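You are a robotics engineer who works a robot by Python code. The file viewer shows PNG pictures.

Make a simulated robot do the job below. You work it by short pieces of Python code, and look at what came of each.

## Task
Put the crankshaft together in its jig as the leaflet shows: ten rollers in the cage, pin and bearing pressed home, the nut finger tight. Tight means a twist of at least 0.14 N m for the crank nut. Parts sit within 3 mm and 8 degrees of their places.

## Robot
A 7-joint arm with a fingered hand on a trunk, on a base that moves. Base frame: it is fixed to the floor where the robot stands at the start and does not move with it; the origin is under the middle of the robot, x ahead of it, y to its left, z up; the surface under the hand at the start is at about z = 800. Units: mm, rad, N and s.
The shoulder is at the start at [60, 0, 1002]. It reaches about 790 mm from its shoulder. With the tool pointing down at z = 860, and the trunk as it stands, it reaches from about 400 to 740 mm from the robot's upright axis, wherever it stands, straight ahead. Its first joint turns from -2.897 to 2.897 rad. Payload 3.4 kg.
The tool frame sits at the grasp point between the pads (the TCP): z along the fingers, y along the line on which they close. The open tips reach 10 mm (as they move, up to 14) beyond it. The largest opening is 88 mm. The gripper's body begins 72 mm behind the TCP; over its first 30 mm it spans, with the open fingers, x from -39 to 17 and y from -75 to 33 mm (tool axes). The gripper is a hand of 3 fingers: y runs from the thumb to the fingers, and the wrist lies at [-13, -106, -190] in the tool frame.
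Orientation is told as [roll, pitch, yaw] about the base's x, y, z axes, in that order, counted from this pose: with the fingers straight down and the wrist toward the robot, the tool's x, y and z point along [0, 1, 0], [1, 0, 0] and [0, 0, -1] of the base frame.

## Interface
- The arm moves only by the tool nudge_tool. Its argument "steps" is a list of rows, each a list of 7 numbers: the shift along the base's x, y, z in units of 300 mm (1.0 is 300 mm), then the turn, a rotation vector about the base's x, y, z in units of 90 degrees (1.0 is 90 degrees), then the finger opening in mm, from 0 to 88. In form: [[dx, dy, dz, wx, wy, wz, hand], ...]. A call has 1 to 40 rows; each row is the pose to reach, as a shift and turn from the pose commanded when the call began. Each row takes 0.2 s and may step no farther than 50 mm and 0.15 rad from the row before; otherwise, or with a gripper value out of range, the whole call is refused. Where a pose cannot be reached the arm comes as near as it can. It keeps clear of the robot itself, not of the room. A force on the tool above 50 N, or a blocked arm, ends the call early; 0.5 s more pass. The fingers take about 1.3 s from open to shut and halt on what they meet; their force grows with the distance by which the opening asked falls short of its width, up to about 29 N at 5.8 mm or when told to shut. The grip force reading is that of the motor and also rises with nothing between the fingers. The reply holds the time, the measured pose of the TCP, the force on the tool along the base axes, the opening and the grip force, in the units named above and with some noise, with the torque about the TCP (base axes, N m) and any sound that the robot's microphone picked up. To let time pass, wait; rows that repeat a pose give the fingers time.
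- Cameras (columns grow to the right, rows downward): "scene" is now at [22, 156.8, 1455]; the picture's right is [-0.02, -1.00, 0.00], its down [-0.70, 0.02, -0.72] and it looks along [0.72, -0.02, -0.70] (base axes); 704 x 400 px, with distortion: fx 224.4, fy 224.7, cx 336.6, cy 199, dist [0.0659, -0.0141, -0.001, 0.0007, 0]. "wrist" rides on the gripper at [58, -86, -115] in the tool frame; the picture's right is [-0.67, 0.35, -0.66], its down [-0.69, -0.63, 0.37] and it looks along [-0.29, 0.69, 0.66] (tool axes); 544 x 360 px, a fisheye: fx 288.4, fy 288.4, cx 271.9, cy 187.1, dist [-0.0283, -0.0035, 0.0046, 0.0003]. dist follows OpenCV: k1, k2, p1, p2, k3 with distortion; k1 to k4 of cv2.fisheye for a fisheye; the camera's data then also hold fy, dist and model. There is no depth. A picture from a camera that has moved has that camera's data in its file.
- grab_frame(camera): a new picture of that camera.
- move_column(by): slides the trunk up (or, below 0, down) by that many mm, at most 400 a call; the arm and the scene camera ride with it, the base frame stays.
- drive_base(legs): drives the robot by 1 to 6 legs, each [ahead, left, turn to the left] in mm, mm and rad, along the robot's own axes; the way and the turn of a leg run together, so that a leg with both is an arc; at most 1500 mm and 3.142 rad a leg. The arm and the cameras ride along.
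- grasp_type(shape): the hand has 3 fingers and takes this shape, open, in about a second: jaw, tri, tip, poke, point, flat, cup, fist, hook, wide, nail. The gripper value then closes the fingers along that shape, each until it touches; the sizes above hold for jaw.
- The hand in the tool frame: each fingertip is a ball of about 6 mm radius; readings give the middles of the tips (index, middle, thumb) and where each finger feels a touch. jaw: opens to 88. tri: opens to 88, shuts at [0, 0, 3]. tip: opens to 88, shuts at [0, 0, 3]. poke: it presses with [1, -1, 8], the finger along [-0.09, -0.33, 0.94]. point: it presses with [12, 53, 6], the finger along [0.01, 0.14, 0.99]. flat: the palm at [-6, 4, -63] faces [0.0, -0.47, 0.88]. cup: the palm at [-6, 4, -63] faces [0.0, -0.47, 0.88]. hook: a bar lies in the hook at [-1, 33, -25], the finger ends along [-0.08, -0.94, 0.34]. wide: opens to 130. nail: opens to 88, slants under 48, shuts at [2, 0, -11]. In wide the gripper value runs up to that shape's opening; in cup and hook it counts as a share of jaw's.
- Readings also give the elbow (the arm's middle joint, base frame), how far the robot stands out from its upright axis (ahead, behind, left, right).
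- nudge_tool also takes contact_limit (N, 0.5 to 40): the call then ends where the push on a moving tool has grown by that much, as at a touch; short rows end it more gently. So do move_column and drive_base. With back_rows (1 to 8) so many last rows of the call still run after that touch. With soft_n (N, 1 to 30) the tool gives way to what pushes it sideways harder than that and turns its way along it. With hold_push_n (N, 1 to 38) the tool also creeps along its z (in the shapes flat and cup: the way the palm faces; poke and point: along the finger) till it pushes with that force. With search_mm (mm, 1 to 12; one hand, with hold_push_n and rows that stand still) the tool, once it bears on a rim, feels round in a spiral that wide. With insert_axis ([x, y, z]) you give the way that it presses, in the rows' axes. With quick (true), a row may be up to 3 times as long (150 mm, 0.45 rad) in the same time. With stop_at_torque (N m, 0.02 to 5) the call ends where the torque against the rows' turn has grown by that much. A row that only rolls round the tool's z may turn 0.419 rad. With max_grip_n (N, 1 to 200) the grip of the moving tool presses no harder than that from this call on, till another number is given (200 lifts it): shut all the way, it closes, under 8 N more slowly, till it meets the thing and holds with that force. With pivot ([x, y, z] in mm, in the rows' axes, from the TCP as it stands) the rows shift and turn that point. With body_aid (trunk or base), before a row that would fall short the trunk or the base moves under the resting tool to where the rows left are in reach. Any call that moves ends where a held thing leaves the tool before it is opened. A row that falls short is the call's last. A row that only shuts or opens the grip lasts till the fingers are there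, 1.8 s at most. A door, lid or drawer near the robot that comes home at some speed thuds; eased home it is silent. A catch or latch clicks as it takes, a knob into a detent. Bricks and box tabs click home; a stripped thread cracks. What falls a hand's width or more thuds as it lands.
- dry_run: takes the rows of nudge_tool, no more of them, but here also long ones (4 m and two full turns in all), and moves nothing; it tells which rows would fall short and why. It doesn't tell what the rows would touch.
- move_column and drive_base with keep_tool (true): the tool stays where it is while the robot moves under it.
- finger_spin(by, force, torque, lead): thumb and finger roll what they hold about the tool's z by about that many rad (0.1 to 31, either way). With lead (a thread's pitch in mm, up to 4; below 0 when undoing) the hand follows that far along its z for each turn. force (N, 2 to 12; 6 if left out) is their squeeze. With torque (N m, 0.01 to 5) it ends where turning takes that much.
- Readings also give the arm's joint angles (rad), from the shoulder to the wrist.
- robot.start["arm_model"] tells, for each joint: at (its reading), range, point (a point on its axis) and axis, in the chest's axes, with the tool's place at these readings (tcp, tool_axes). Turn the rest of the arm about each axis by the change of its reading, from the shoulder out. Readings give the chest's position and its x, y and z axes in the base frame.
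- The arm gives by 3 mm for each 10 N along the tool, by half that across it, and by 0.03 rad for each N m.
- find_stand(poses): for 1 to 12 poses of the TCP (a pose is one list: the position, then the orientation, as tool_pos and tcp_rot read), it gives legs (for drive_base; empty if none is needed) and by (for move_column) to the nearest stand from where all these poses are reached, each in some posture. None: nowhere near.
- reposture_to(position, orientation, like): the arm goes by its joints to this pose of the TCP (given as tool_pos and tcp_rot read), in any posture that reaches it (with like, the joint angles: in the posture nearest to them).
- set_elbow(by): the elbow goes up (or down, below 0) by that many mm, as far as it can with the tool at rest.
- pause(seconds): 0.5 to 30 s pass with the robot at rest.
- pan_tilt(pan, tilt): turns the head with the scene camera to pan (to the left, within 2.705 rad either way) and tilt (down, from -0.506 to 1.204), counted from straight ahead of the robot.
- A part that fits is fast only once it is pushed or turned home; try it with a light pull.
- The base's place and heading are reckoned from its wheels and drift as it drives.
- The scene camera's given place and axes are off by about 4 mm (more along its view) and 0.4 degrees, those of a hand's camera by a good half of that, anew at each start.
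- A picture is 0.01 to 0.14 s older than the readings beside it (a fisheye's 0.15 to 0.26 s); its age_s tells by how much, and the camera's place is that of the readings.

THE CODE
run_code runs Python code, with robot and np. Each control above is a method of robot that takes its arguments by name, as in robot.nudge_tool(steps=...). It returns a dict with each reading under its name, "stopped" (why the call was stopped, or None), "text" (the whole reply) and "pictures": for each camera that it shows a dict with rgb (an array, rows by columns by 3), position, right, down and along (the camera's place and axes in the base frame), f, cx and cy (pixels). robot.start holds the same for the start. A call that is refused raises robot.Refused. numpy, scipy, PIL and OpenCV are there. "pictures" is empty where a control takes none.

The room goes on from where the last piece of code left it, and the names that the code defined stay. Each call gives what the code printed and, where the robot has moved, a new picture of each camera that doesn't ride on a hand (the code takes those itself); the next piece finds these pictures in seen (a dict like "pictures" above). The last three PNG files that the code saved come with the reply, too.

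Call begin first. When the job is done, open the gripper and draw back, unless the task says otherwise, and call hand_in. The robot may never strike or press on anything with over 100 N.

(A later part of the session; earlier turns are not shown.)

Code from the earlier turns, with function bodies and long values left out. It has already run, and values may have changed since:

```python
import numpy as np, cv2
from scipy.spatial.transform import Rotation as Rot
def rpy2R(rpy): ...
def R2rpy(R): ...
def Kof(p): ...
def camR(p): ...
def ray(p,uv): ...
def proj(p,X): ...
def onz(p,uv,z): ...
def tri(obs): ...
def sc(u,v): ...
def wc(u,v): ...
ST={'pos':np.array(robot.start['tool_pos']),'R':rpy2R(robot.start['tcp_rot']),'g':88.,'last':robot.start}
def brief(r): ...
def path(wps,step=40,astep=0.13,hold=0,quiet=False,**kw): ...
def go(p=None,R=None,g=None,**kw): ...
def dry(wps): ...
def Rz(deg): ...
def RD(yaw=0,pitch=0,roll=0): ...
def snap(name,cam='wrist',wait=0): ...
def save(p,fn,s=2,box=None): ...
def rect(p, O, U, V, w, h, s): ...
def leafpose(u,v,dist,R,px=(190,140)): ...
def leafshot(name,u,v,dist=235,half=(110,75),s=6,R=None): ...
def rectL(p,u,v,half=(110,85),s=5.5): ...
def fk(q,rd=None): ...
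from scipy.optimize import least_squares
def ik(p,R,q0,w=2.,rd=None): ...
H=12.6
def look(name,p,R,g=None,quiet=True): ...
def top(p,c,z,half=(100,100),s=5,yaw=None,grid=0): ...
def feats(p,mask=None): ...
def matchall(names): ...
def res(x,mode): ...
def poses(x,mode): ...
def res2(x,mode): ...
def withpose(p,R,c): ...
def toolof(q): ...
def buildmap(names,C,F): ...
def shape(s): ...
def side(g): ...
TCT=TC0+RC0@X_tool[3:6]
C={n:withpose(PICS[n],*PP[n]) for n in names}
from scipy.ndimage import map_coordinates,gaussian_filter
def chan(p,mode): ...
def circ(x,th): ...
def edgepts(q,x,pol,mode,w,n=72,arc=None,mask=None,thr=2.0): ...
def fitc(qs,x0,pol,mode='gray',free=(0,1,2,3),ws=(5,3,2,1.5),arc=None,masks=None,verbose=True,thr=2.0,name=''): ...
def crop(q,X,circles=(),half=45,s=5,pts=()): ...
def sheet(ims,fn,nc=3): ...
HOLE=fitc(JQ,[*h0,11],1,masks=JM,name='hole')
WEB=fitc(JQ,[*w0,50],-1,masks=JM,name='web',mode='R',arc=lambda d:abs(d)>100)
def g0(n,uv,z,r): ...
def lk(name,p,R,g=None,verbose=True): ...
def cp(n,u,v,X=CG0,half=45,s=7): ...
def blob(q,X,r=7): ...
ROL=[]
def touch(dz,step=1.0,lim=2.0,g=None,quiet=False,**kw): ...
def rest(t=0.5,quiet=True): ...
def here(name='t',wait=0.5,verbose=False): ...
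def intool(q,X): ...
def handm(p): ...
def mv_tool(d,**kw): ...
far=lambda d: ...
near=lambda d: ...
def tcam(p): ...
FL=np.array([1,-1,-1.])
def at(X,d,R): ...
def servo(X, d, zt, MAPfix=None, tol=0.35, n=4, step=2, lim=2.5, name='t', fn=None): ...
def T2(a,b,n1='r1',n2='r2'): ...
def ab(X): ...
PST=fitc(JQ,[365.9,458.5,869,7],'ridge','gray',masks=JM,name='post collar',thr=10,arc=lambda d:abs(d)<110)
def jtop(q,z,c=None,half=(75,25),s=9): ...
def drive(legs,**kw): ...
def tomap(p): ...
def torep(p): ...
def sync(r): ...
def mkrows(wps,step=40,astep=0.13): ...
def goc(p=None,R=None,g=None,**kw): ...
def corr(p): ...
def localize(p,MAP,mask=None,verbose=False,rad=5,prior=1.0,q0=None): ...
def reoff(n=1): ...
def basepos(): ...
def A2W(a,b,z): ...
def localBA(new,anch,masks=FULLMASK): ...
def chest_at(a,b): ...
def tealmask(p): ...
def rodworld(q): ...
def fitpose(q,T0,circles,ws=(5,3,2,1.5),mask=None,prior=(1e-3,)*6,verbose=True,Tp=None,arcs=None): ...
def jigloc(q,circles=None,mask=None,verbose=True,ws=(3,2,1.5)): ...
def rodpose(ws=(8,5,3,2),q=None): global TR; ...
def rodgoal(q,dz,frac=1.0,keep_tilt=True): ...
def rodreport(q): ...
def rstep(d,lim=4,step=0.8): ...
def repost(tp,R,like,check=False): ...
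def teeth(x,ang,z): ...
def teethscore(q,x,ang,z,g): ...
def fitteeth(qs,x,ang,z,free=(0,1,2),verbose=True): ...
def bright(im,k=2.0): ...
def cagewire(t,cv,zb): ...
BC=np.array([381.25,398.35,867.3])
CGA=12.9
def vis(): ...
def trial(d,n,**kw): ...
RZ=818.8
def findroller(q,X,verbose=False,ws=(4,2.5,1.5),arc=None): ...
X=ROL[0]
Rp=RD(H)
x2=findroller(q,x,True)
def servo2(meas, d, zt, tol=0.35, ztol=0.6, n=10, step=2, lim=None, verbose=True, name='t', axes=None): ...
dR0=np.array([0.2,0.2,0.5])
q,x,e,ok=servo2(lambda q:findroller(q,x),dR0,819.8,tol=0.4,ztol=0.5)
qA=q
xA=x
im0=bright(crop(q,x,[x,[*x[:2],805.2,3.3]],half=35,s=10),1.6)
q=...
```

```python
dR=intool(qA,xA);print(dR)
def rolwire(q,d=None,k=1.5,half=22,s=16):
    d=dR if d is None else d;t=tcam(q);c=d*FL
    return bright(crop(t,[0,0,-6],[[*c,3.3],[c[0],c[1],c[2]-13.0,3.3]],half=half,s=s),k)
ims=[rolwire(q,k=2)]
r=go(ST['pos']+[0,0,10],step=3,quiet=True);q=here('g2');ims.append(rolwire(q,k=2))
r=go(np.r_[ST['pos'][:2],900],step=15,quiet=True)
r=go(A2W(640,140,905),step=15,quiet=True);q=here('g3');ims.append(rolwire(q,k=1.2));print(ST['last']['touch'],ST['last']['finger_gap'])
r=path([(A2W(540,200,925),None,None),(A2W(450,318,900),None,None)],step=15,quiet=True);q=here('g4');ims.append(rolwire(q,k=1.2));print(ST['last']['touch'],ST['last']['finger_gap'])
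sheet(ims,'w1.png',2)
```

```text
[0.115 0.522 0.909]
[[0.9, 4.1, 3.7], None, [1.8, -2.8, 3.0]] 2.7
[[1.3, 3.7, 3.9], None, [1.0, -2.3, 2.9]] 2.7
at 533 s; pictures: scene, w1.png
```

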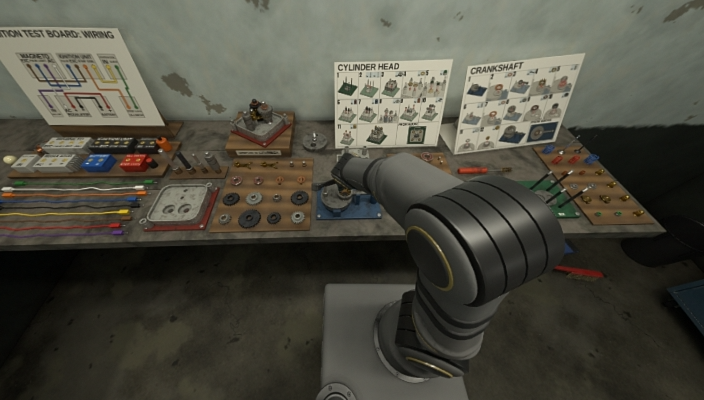

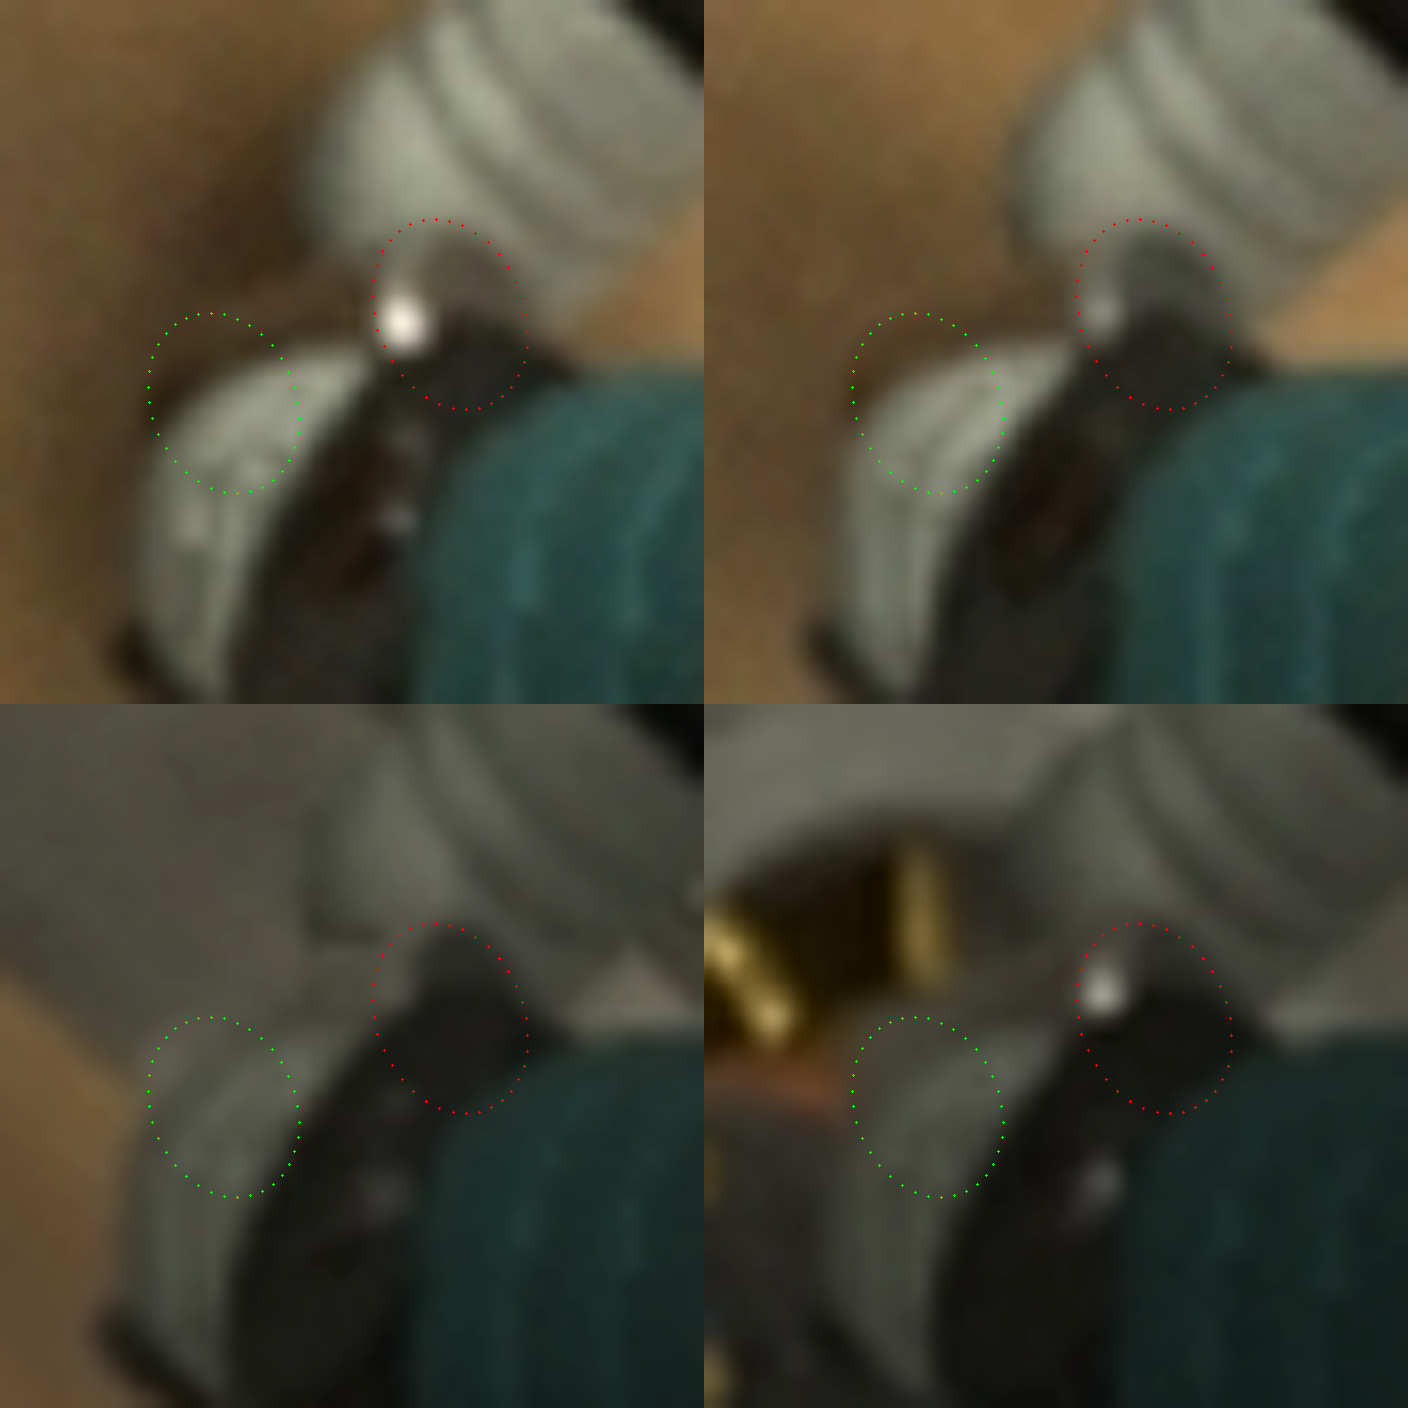

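```python
def bgpose(B,dist,R):
    # TCP so that the roller's lower end is seen against world point B, dist mm behind it
    v=np.array([0,0.5,12.])-TCT;v/=np.linalg.norm(v);return np.array(B,float)-R@(v*dist+np.array([0,0.5,12.]))
def autoc(im):
    im=im.astype(float);return np.clip(im*235/np.percentile(im,99),0,255).astype(np.uint8)
def rolwire(q,d=None,half=20,s=12,tilt=(0,0),dots=True):
    d=dR if d is None else d;t=tcam(q);c=d*FL
    raw=crop(t,[0,0,-7],half=half,s=s);k=min(4,235/np.percentile(raw,98))
    return bright(crop(t,[0,0,-7],[[*c,3.3],[c[0]+tilt[0],c[1]+tilt[1],c[2]-13.0,3.3]] if dots else [],half=half,s=s),k)
ims=[];BG={'web':([*(HOLE[:2]+A2W(35,25,0)[:2]),850],45),'hole':([*HOLE[:2],850],35),'blue':([*(HOLE[:2]+A2W(40,-60,0)[:2]),812],95),'ring':([*(BC[:2]+A2W(22,0,0)[:2]),867],15),'cage':([*(BC[:2]+A2W(13,-9,0)[:2]),853],30),'head':([*A2W(655,290,0)[:2],870],70)}
for k,(B,dist) in BG.items():
    p=bgpose(B,dist,Rp);print(k,ab(p))
    if p[2]<884:p=bgpose(B,dist+(884-p[2])/0.77,Rp)
    path([(np.r_[ST['pos'][:2],max(ST['pos'][2],895)],None,None),(np.r_[p[:2],max(p[2],895)],None,None),(p,None,None)],step=12,quiet=True);q=here('bg'+k);ims.append(rolwire(q))
    print(ST['last']['touch'],ST['last']['finger_gap'],ST['last']['grip_force'])
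sheet(ims,'w1.png',3)
```

```text
web [468.93  345.935 896.846]
[[1.1, 3.2, 4.2], None, [1.0, -2.4, 3.3]] 2.7 3.2
hole [439.226 317.473 889.102]
[[0.6, 3.5, 3.9], None, [1.3, -3.2, 3.1]] 2.7 3.0
blue [447.45  278.249 897.563]
[[1.5, 3.1, 4.6], None, [0.3, -3.0, 2.1]] 2.7 2.8
ring [472.522 310.784 890.615]
[[0.9, 4.4, 4.5], None, [1.1, -2.7, 3.1]] 2.7 3.0
cage [455.578 306.978 888.23 ]
[[1.1, 2.9, 3.5], None, [0.9, -2.6, 2.5]] 2.8 2.9
head [617.428 314.24  936.204]
[[0.7, 2.5, 2.6], None, [0.8, -2.9, 3.4]] 2.6 3.0
at 546 s; pictures: scene, w1.png
```

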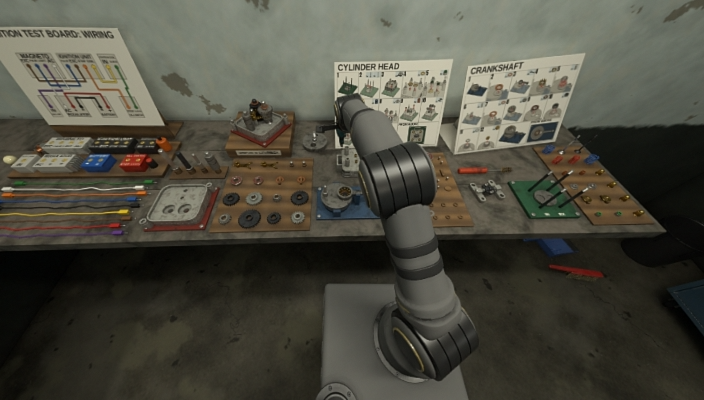

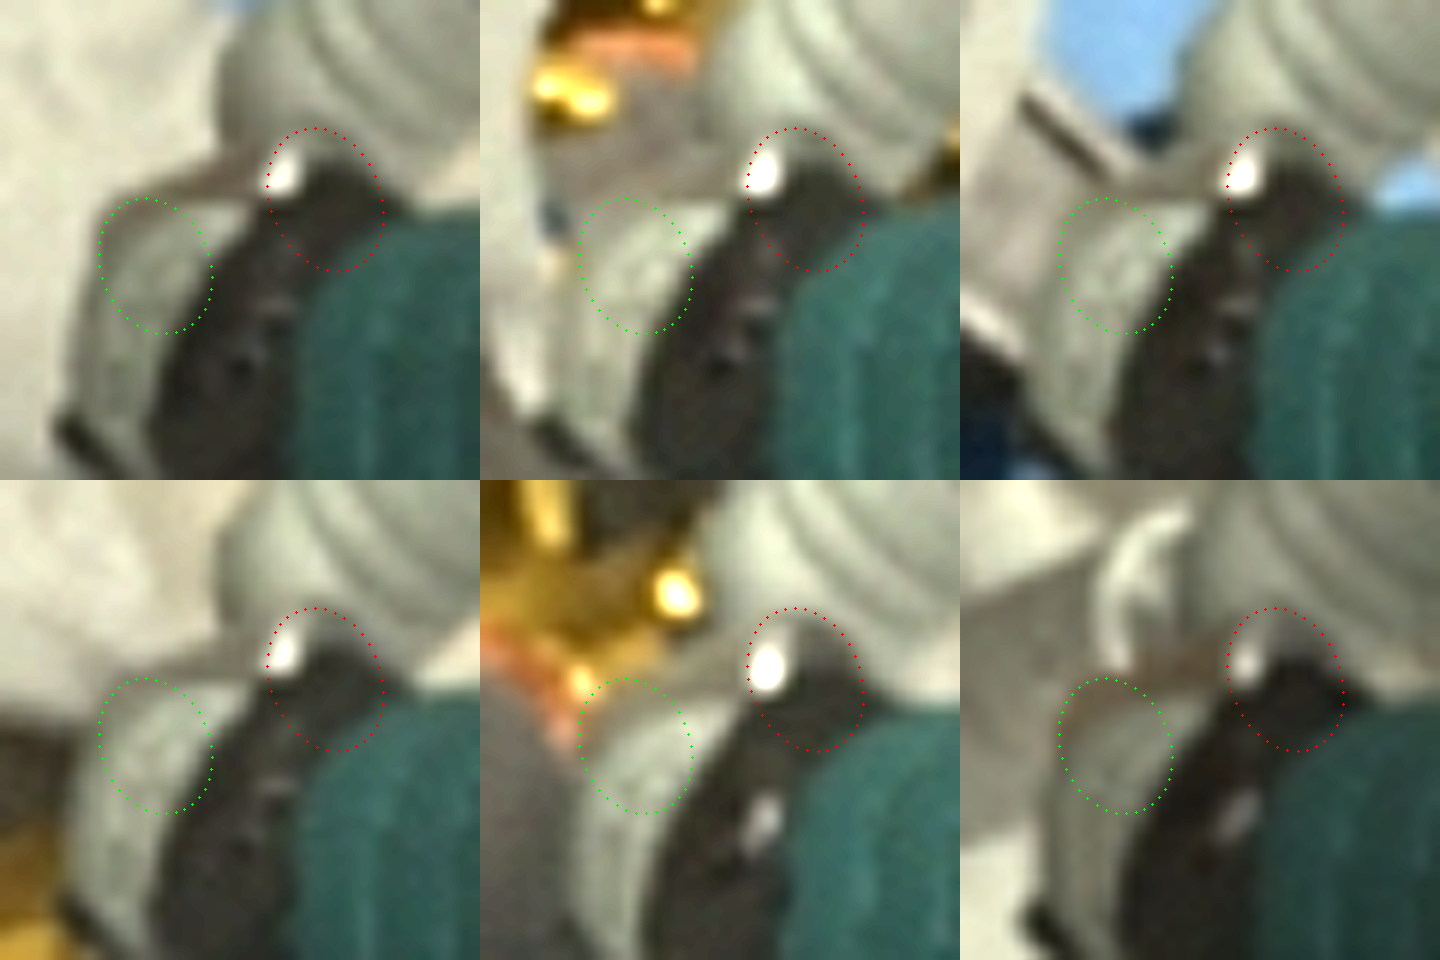

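```python
def cylsil(q,B,T,r,ch=0.9):
    # silhouette samples: two sides and the lower end; returns uv, kind
    B=np.array(B,float);T=np.array(T,float);ax=(T-B)/np.linalg.norm(T-B)
    v=q['position']-B;v-=ax*(v@ax);v/=np.linalg.norm(v);w=np.cross(ax,v)
    P=[];K=[]
    for sg in(1,-1):
        for h in np.arange(1.5,11.1,0.75):P.append(B+ax*h+sg*w*r);K.append((sg,h))
        for a in np.radians(np.arange(10,91,10)):P.append(B+ax*ch+r*(sg*w*np.cos(a)+v*np.sin(a)));K.append((sg,-np.degrees(a)))
    return np.array(P),np.array(K),v,w,ax
def siledges(q,B,T,r,sel,w=2.0,pol=1,thr=3,mode='gray'):
    P,K,v,ww,ax=cylsil(q,B,T,r);m=sel(K);uv=proj(q,P)
    N=np.where((K[:,1]>0)[:,None],K[:,:1]*ww,K[:,:1]*ww*np.cos(np.radians(K[:,1:]))+v*np.sin(np.radians(-K[:,1:])))
    Tg=np.where((K[:,1]>0)[:,None],ax,np.cross(ax,N));tg=proj(q,P+0.1*Tg)-uv;nr=np.c_[tg[:,1],-tg[:,0]];nr/=np.linalg.norm(nr,axis=1)[:,None]
    nr*=np.sign(((proj(q,P+0.1*N)-uv)*nr).sum(1))[:,None]
    s=np.arange(-w-0.5,w+0.51,0.125);g=gaussian_filter(chan(q,mode),0.4);Q=uv[:,None]+s[None,:,None]*nr[:,None]
    I=map_coordinates(g,[Q[...,1],Q[...,0]],order=3);D=(I[:,8:]-I[:,:-8])*pol;j=D.argmax(1)
    ok=m&(j>0)&(j<D.shape[1]-1)&(D.max(1)>thr)
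    return ok,uv+s[4:-4][j][:,None]*nr,nr
def fitsil(qs,B,T,r,sel,free='B',thr=3,prior=0.1,verbose=True,mode='gray'):
    B=np.array(B,float);T=np.array(T,float);B0=B.copy();T0=T.copy()
    for w in(2.5,1.75,1.25):
        E=[siledges(q,B,T,r,sel,w,thr=thr,mode=mode) for q in qs]
        def un(x):
            if free=='B':return B+[x[0],x[1],0],T+[x[2],x[3],0],r
            return B+[x[0],x[1],0],T+[x[0],x[1],0],r+x[2]
        def f(x):
            b,t,rr=un(x);e=np.concatenate([((proj(q,cylsil(q,b,t,rr)[0])-e[1])*e[2]).sum(1)[e[0]] for q,e in zip(qs,E)])
            return np.r_[0.3*np.sign(e)*np.sqrt(np.log1p((e/0.3)**2)),prior*(b-B0)[:2],(0.6*(t-T0)[:2] if free=='B' else [])]
        s=least_squares(f,np.zeros(4 if free=='B' else 3));B,T,r=un(s.x)
    n=sum(e[0].sum() for e in E)
    if verbose:print('sil B',B,'T',T,'r',round(r,2),'n',n,'rms',round(float(np.sqrt(np.mean(s.fun[:n]**2))),2))
    return B,T,r,n
def silim(q,B,T,r,half=20,s=12,X=None):
    X=(np.array(B)+T)/2 if X is None else X
    raw=crop(q,X,half=half,s=s);k=min(4,235/np.percentile(raw,98));im=bright(raw,k)
    c=np.round(proj(q,np.array(X,float)))
    for a in (proj(q,cylsil(q,B,T,r)[0])-c+half+.5)*s-.5:cv2.circle(im,(int(round(a[0])),int(round(a[1]))),1,(255,0,0),-1)
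    for a in (proj(q,circ([*T[:2],T[2]-0.5,r],np.linspace(0,6.28,30)))-c+half+.5)*s-.5:cv2.circle(im,(int(round(a[0])),int(round(a[1]))),1,(0,255,0),-1)
    return im
ims=[]
for n,X in(('k1',x),('k2',x2),('c2',ROL[1]),('c3',ROL[0])):
    xx=findroller(C[n],X);B,T,r_,_=fitsil([C[n]],[*xx[:2],805.2],[*xx[:2],819.2],3.4,lambda K:(K[:,1]<7),free='r',thr=1.5,mode='R');print(n,B[:2]-xx[:2]);ims.append(silim(C[n],B,T,r_))
t=tcam(C['bgweb']);c=dR*FL
print(cylsil(t,c-[0,0,13.6],c+[0,0,.4],3.4)[3])
for sg in(1,-1):
    B,T,r_,_=fitsil([t],c-[0,0,13.6],c+[0,0,.4],3.4,lambda K:(K[:,0]==sg)&(K[:,1]>-65)&(K[:,1]<10));ims.append(silim(t,B,T,r_))
sheet(ims,'w1.png',3)
```

```text
sil B [546.594 222.304 805.2  ] T [546.594 222.304 819.2  ] r 3.55 n 34 rms 0.14
k1 [-0.27   0.175]
sil B [546.148 222.651 805.2  ] T [546.148 222.651 819.2  ] r 3.22 n 30 rms 0.23
k2 [-0.671  0.287]
sil B [587.862 156.742 805.2  ] T [587.862 156.742 819.2  ] r 3.62 n 32 rms 0.17
c2 [-0.211  0.145]
sil B [546.501 222.178 805.2  ] T [546.501 222.178 819.2  ] r 3.78 n 34 rms 0.21
c3 [-0.198 -0.187]
[-0.838  0.546  0.   ]
sil B [  1.464   0.019 -14.509] T [-0.025 -0.39  -0.509] r 3.4 n 5 rms 0.21
sil B [  0.657  -0.333 -14.509] T [ 0.341 -0.69  -0.509] r 3.4 n 17 rms 0.15
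at 546 s; pictures: w1.png
```

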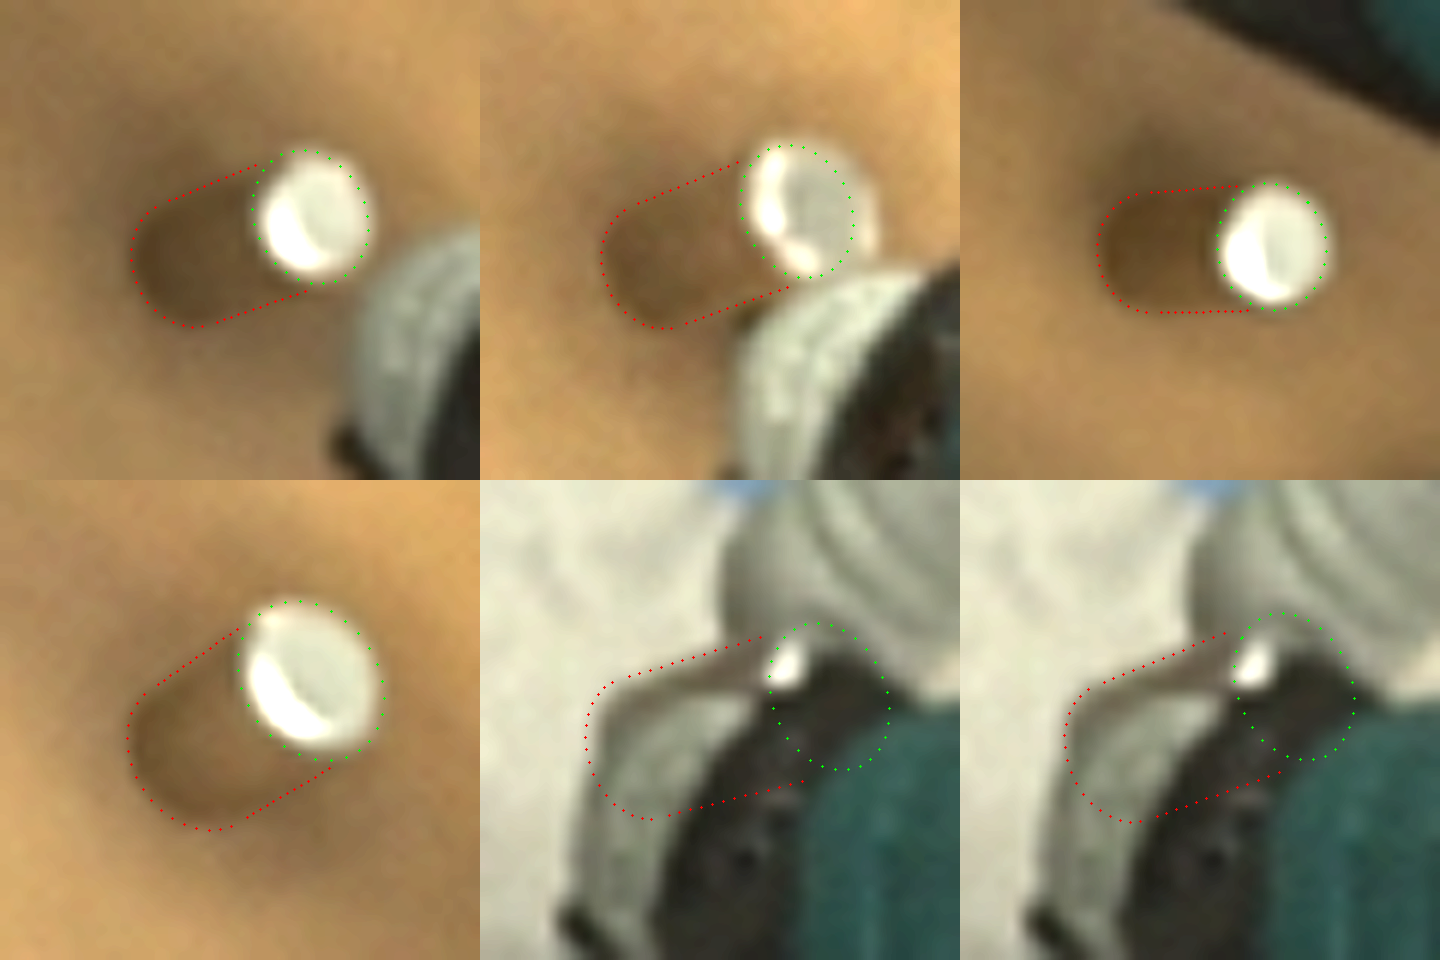

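```python
RZ=819.2
def rollerinhand(R,top0,bot0,side=1):
    # hover so that the web's top is the background, then fit the silhouette
    v=(R@(np.array([0,0.5,12.])-TCT))[:2];v/=np.linalg.norm(v)
    best=None
    for an in np.arange(0,360,10):
        for rad in(28,33,38):
            B=WEB[:2]+rad*np.array([np.cos(np.radians(an)),np.sin(np.radians(an))])
            # line of sight must pass clear of ring and post, and the hand clear of the post
            clr=min(np.linalg.norm(B-v*s-BC[:2])-25.4 for s in(0,5,10,15));clp=min(np.linalg.norm(B-v*s-PST[:2])-7 for s in(-8,0,10,20,30,40))
            p=bgpose([*B,850],50,R)
            rel=R.T@(np.r_[PST[:2],899]-p);hc=np.hypot(max(abs(rel[0])-14,0),max(abs(rel[1])-28,0))
            sc=min(clr,clp,14)-0.01*np.linalg.norm(p[:2]-BC[:2])-(0 if hc>14 else 30)
            if best is None or sc>best[0]:best=(sc,p)
    p=best[1]
    cur=ST['pos'];h=max(p[2],912) if np.linalg.norm(cur[:2]-p[:2])>45 or np.linalg.norm(Rot.from_matrix(R@ST['R'].T).as_rotvec())>0.2 else max(p[2],895)
    path([(np.r_[cur[:2],max(cur[2],h)],None,None),(np.r_[p[:2],max(h,min(cur[2],930))],R,None),(p,None,None)],step=14,astep=0.08,quiet=True)
    q=here('h');t=tcam(q)
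    B,T,r_,n=fitsil([t],bot0*FL,top0*FL,3.5,lambda K:(K[:,0]==-1)&(K[:,1]>-65)&(K[:,1]<10),thr=3)
    return B*FL,T*FL,n,silim(t,B,T,3.5,X=[0,0,-7]),q
top0=np.array([0.3,0.5,0.4]);bot0=np.array([0.3,0.3,14.5])
pa=CGA+18;Rk=RD(pa)
Bh,Th,n,im,q=rollerinhand(Rk,top0,bot0);print(Bh,Th,ST['last']['touch'],ab(ST['pos']))
def pocket(ang,r=15.8,c=None):
    c=BC if c is None else c
    return np.array([c[0]+r*np.cos(np.radians(ang)),c[1]+r*np.sin(np.radians(ang)),863.5])
BC=np.array([381.6,397.7,867.3])
p=at(pocket(pa,15.0),Bh,Rk)
path([(np.r_[p[:2],896],None,None),(np.r_[p[:2],884.5],None,None)],step=6,quiet=True)
q=here('h2',verbose=True)
sheet([im],'w1.png',1);save(q,'w2.png',4,(130,130,400,360))
```

```text
sil B [  0.455  -0.157 -14.5  ] T [ 0.18  -0.496 -0.4  ] r 3.5 n 18 rms 0.19
[ 0.455  0.157 14.5  ] [0.18  0.496 0.4  ] [[1.5, 4.4, 3.6], None, [1.1, -3.6, 2.9]] [398.881 341.42  900.717]
loc 291 [-0.487 -1.723  1.145  0.459 -0.556  0.455] 0.17
at 555 s; pictures: scene, w1.png, w2.png
```

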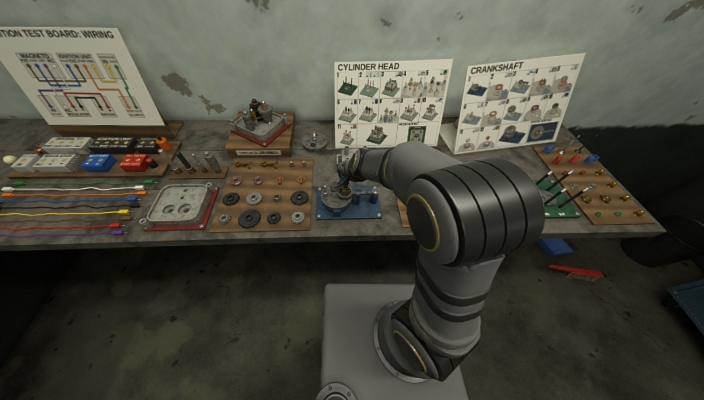

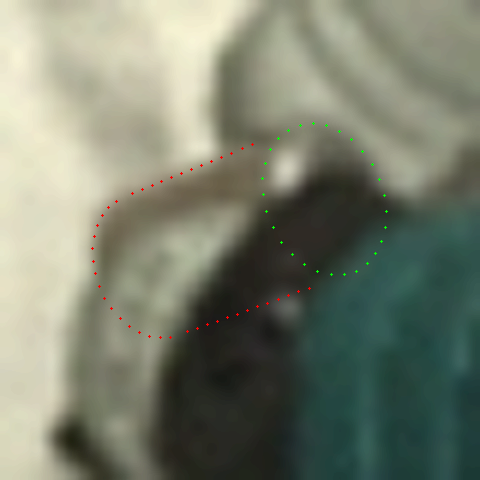

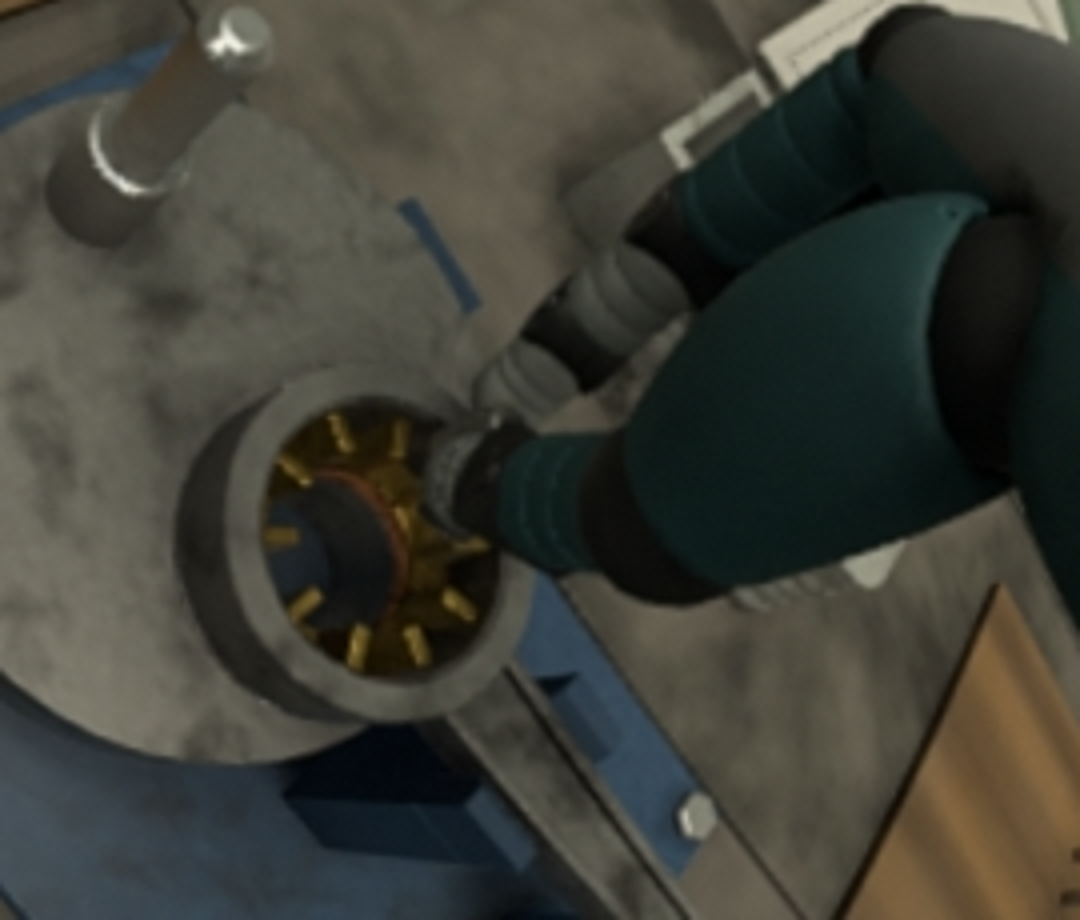

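```python
PMASK=np.zeros((360,544),np.uint8)
poly=(np.array([(415,470),(430,420),(465,395),(475,355),(525,295),(625,215),(685,155),(855,35),(900,-10),(1660,0),(1660,920),(1080,920),(1080,690),(1005,505),(722,596),(660,615),(558,585),(488,555),(425,525)])+.5)/4-.5+130
cv2.fillPoly(PMASK,[np.round(poly).astype(np.int32)],1);PMASK=cv2.dilate(PMASK,np.ones((3,3)))
from scipy.optimize import minimize
def teethvis(q,x,ang,z,mask):
    a=np.radians(ang+36*np.arange(10))[:,None];rr=np.linspace(13.6,18.1,6)[None]
    P=np.stack([x[0]+rr*np.cos(a),x[1]+rr*np.sin(a),z+0*rr*a],-1);uv=np.round(proj(q,P)).astype(int)
    vis=mask[np.clip(uv[...,1],0,359),np.clip(uv[...,0],0,543)]==0
    d=q['position']-P;Pt=P+d*((867.3-z)/d[...,2])[...,None]
    vis&=np.hypot(Pt[...,0]-x[0],Pt[...,1]-x[1])<19.5
    return vis
def cagefit(q,v0,mask=None,free=(0,1,2),verbose=False):
    mask=PMASK if mask is None else mask
    im=q['rgb'].astype(float);g=gaussian_filter(im[...,:2].mean(2)-im[...,2],0.5)
    v=np.array(v0,float);free=list(free);vis=teethvis(q,v,v[2],v[3],mask)
    rr=np.linspace(13.6,18.1,6)[None];endok=vis[:,[0,-1]]
    def sc(u):
        a=np.radians(u[2]+36*np.arange(10))[:,None]
        def s(r_,off):
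            P=np.stack([u[0]+r_*np.cos(a)-off*np.sin(a),u[1]+r_*np.sin(a)+off*np.cos(a),u[3]+0*r_*a],-1);uv=proj(q,P)
            return map_coordinates(g,[uv[...,1],uv[...,0]],order=1)
        c=s(rr,0.35)+s(rr,-0.35);l=s(rr,1.5);r_=s(rr,-1.5)
        return (np.tanh((c/2-0.5*(l+r_))/25)*vis).sum(1)/6
    best=None
    for da in(0,-2.5,2.5):
        def f(y):
            u=v.copy();u[2]+=da;u[free]+=y*np.array([1,1,3,2])[free];return -sc(u).sum()
        s=minimize(f,np.zeros(len(free)),method='Nelder-Mead',options=dict(initial_simplex=np.vstack([np.zeros(len(free)),0.5*np.eye(len(free))]),xatol=0.01,fatol=1e-3))
        if best is None or s.fun<best[0]:u=v.copy();u[2]+=da;u[free]+=s.x*np.array([1,1,3,2])[free];best=(s.fun,u)
    if verbose:print('cage',best[1],'score',sc(best[1]).round(1))
    return best[1],-best[0]
def ringfit(q,c0,mask=None,free=(0,1),verbose=False):
    mask=PMASK if mask is None else mask
    T,o=fitpose(q,(np.eye(3),[c0[0],c0[1],867.3]),[(0,0,0,20.3,1,'gray',4,lambda d:abs(d)<100),(0,0,0,25.1,-1,'gray',4,lambda d:abs(d)<70),(0,0,-0.45,19.85,1,'gray',4,lambda d:abs(d)>110)],mask=mask,prior=(0.05,0.05,20 if 2 not in free else 0.05,20,20,20),ws=(2.5,1.75,1.25),verbose=verbose)
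    return T[1]
CV=np.array([381.85,397.8,12.9,863.7])
for n in('h2',):
    q=C[n];v,s_=cagefit(q,CV,verbose=True);cagefit(q,CV,free=(0,1,2,3),verbose=True);rc=ringfit(q,BC,verbose=True);ringfit(q,BC,free=(0,1,2),verbose=True)
Z0=np.zeros((360,544),np.uint8)
for n in('p4','p5'):
    cagefit(C[n],CV,mask=Z0,verbose=True);ringfit(C[n],BC,mask=Z0,verbose=True)
def cageim(q,v,rc,Bh=None,half=56,s=7):
    pts=list(teeth(v,v[2],v[3]));cs=[[*rc[:2],867.3,20.3],[*rc[:2],867.3,25.1]]
    if Bh is not None:
        t,R=toolof(q);cs.append([*(t+R@Bh),2.6])
    return bright(crop(q,[*rc[:2],866],cs,half=half,s=s,pts=pts),1.6)
sheet([cageim(q,v,rc,Bh)],'w1.png',1)
```

```text
cage [381.736 398.008  12.955 863.7  ] score [0.  0.4 0.5 0.5 0.6 0.7 0.7 0.5 0.6 0. ]
cage [381.827 398.006  12.97  863.57 ] score [0.  0.4 0.5 0.5 0.6 0.7 0.7 0.5 0.6 0. ]
pose t [381.6   397.803 867.3  ] rot deg [-0.  0. -0.] [36, 28, 9] 0.22
pose t [382.615 397.64  865.191] rot deg [-0.  0. -0.] [39, 28, 8] 0.22
cage [382.125 397.307  13.71  863.7  ] score [0.4 0.5 0.4 0.2 0.1 0.2 0.3 0.4 0.6 0.6]
pose t [381.801 397.465 867.303] rot deg [-0. -0.  0.] [40, 28, 28] 0.22
cage [381.803 397.996  12.742 863.7  ] score [0.6 0.5 0.5 0.5 0.6 0.6 0.7 0.6 0.6 0.6]
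pose t [381.513 397.848 867.297] rot deg [ 0.     0.001 -0.   ] [39, 28, 26] 0.22
at 555 s; pictures: w1.png
```

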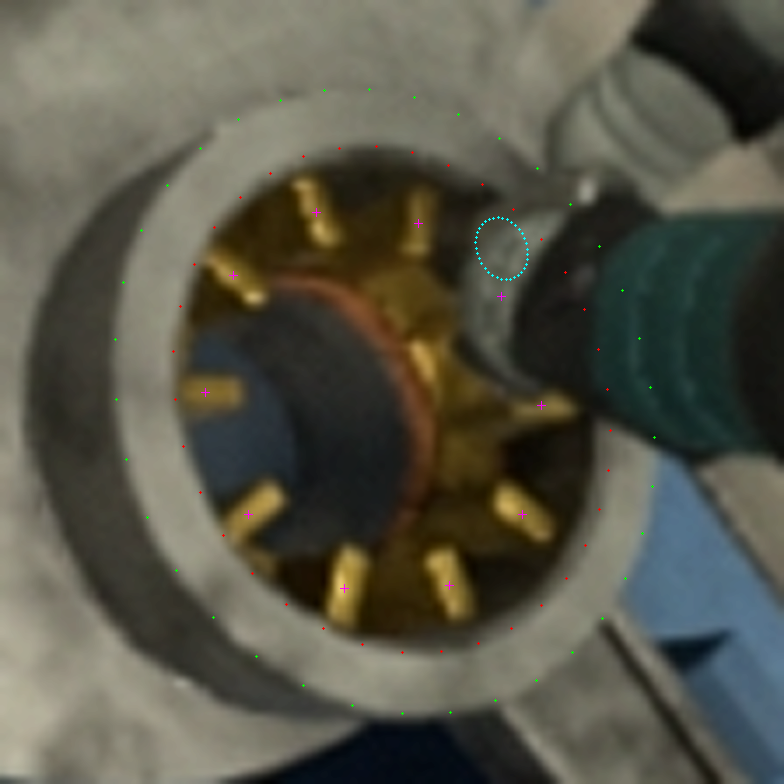

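```python
CV=v.copy();BC=np.r_[rc[:2],867.3]
def pocketmeas(ang,r):
    def m(q):
        global CV,CSC
        v,s_=cagefit(q,CV);CSC=s_
        if s_>1.2 and np.linalg.norm(v[:2]-CV[:2])<2:CV=v
        else:print('[cage fit weak',round(s_,1),']',end='')
        k=np.round((ang-CV[2]-18)/36);a=CV[2]+18+36*k
        return pocket(a,r,CV)
    return m
def toinsert(pa,Bh,zb=863.6):
    u=np.array([np.cos(np.radians(pa)),np.sin(np.radians(pa))]);axes=(np.array([-u[1],u[0]]),u)
    q,X,e,ok=servo2(pocketmeas(pa,14.9),Bh,868.8+Bh[2],tol=0.8,ztol=1.2,n=6,step=3)
    if not ok:return q,e,False
    q,X,e,ok=servo2(pocketmeas(pa,15.1),Bh,865.3+Bh[2],tol=(0.6,0.9),ztol=0.9,n=6,step=1.5,axes=axes)
    if not ok:return q,e,False
    q,X,e,ok=servo2(pocketmeas(pa,15.6),Bh,zb+Bh[2],tol=(0.35,0.55),ztol=0.6,n=14,step=1.5,axes=axes)
    print('tang,rad,z err',e[:2]@axes[0],e[:2]@axes[1],e[2],'cage',CV,CSC,ST['last']['touch'],ST['last']['mean force'])
    return q,e,ok
q,e,ok=toinsert(pa,Bh)
sheet([cageim(q,CV,BC,Bh)],'w1.png',1);t=tcam(q);sheet([silim(t,Bh*FL,Th*FL,3.5,X=[0,0,-7]),im],'w2.png',2)
```

```text
err [-0.45  0.33 -0.44]; ok
  err [-0.12  0.43 -4.2 ];  err [-0.39 -0.65 -0.08]; ok
  err [ 0.05 -0.4  -1.82];  err [-0.7   0.98  0.12];  err [ 0.14 -0.01  0.6 ];  err [ 0.44  0.52 -0.1 ];  err [ 0.01 -0.45 -0.81];  err [0.11 0.2  0.66];  err [-0.33  0.15 -0.37]; ok
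tang,rad,z err 0.29732039313847913 -0.20745610786325716 -0.3673535446909 cage [381.895 397.898  12.986 863.7  ] 4.2878296901800965 [[1.9, 3.8, 2.7], None, [1.1, -2.8, 2.1]] [-0.25, 0.23, -0.3]
at 564 s; pictures: scene, w1.png, w2.png
```

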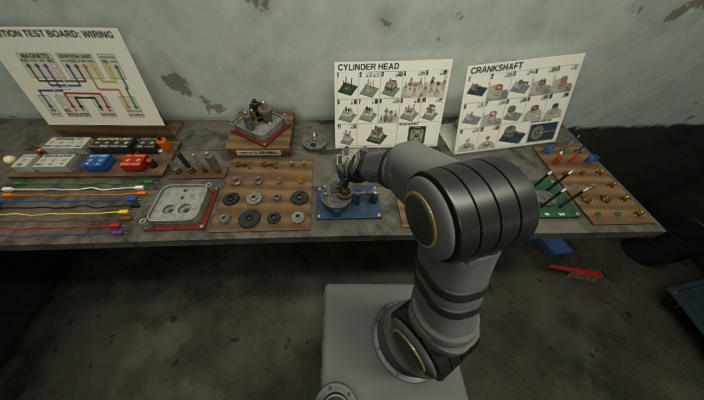

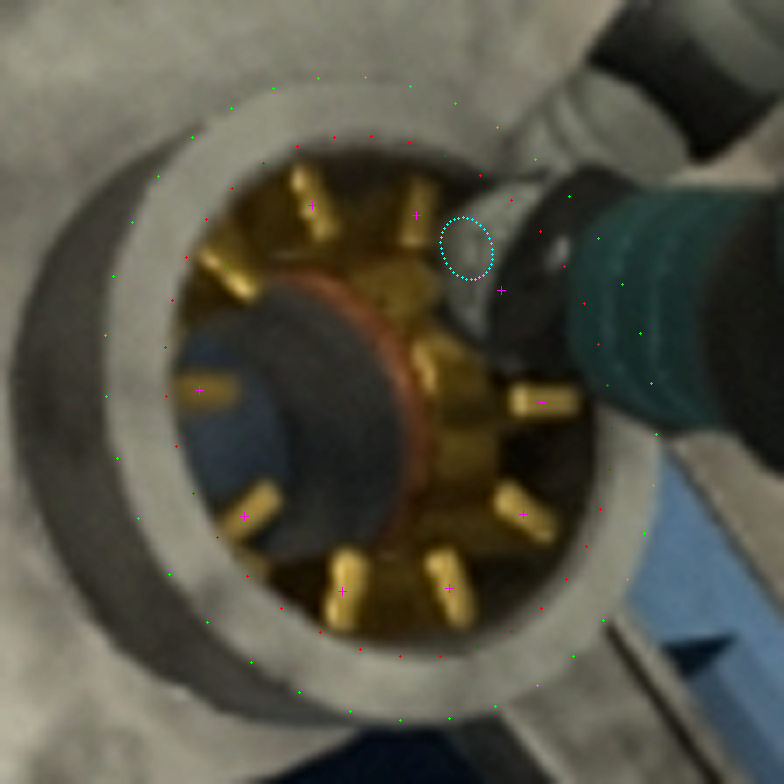

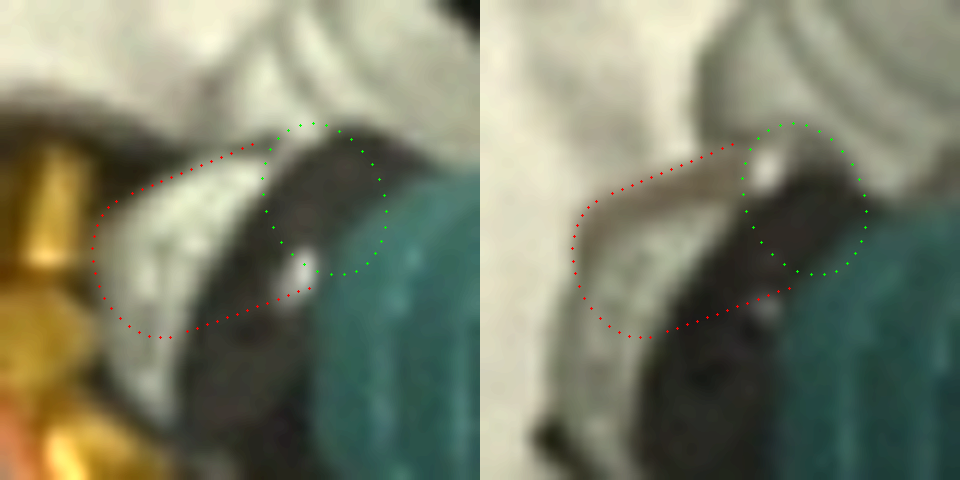

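```python
r=rest(0.5,False)
q=here('t');t=tcam(q)
sheet([silim(tcam(C[n]),Bh*FL,Th*FL,3.5,X=[0,0,-7],half=40,s=8) for n in('h2','t')],'w2.png',2)
```

```text
clock: 564.5
tool_pos: [395.4, 408.4, 878.3]
tcp_rot: [-0.004, -0.002, 0.541]
ft_force: [-0.1, 0.5, -0.3]
mean force: [0.23, 0.16, 0.3]
ft_torque: [0.02, -0.01, -0.03]
finger_gap: 0.5
grip_force: 2.8
shape: tip
fingertips: [[1.5, 5.0, 3.1], [-7.9, -3.1, -43.2], [0.9, -5.6, 2.2]]
touch: [[0.8, 4.1, 3.4], -, [0.9, -2.4, 1.6]]
joint angles: [-0.569, 0.197, -0.311, 2.157, 0.529, 0.171, -0.541]
elbow: [84.5, 241.5, 1260.6]
trunk travel left (down, up): [-485.0, 105.0]
robot x, y, heading: [-38.5, 177.5, 0.212]
stands out: [511.0, 270.0, 279.0, 271.0]
chest position: [-39.4, 177.4, 1011.1]
chest axes: [[0.9778, 0.2094, 0.0004], [-0.2094, 0.9778, -0.0007], [-0.0005, 0.0006, 1.0]]
head pan, tilt: [0.0, 0.949]
at 565 s; pictures: scene, w2.png
```

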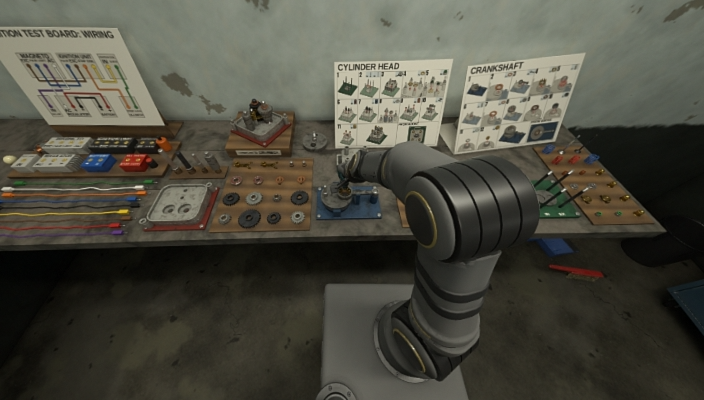

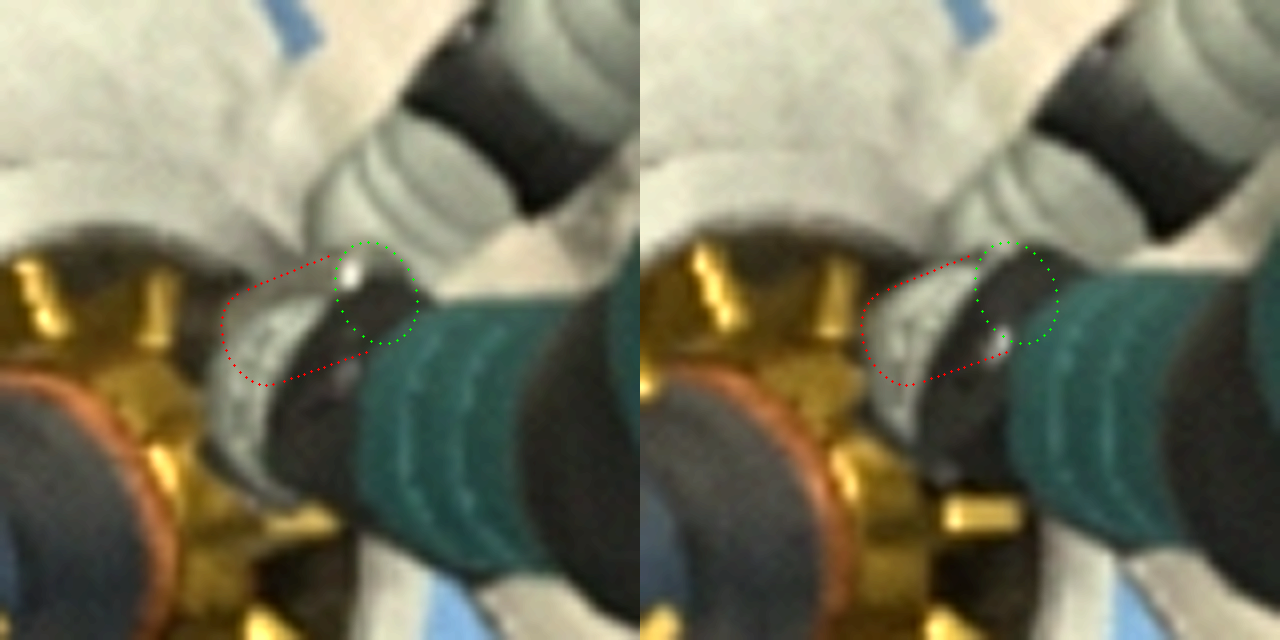

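```python
def touchavg(n=10):
    A=[];G=[]
    for i in range(n):
        r=rest(0.5);tc=r.get('touch')
        if tc and tc[0] is not None and tc[2] is not None:A.append([tc[0],tc[2]]);G.append(r['finger_gap'])
    if not A:print('no touch');return None
    A=np.array(A).mean(0);print('touch idx',A[0],'thumb',A[1],'mid',A.mean(0),'gap',np.mean(G).round(1),'grip',r['grip_force'],'tips',r['fingertips'][0],r['fingertips'][2]);return A
touchavg()
r=go(g=0,max_grip_n=1.5,hold=3)
touchavg();q=here('t2')
sheet([silim(tcam(C[n]),Bh*FL,Th*FL,3.5,X=[0,0,-7],half=40,s=8) for n in('t','t2')],'w2.png',2)
```

```text
touch idx [1.09 3.79 3.  ] thumb [ 0.6  -3.23  2.23] mid [0.845 0.28  2.615] gap 0.4 grip 3.2 tips [2.7, 4.5, 3.8] [0.4, -6.0, 2.7]
stopped=None | clock=571.2 | tool_pos=[395.4, 408.4, 878.3] | tcp_rot=[-0.004, -0.002, 0.541] | ft_force=[1.1, -0.2, 1.1] | ft_torque=[0.01, -0.01, 0.01] | finger_gap=0.1 | grip_force=1.5 {'mean force': [-0.08, -0.1, -0.03], 'touch': [[0.1, 2.9, 3.5], None, [1.5, -2.8, 2.9]], "joints allow a turn about the tool's z of": [0.0, 0.0]}
touch idx [1.07 3.05 3.1 ] thumb [ 0.64 -4.15  2.93] mid [ 0.855 -0.55   3.015] gap 0.1 grip 1.7 tips [1.2, 4.8, 3.1] [0.4, -5.8, 2.1]
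at 577 s; pictures: scene, w2.png
```

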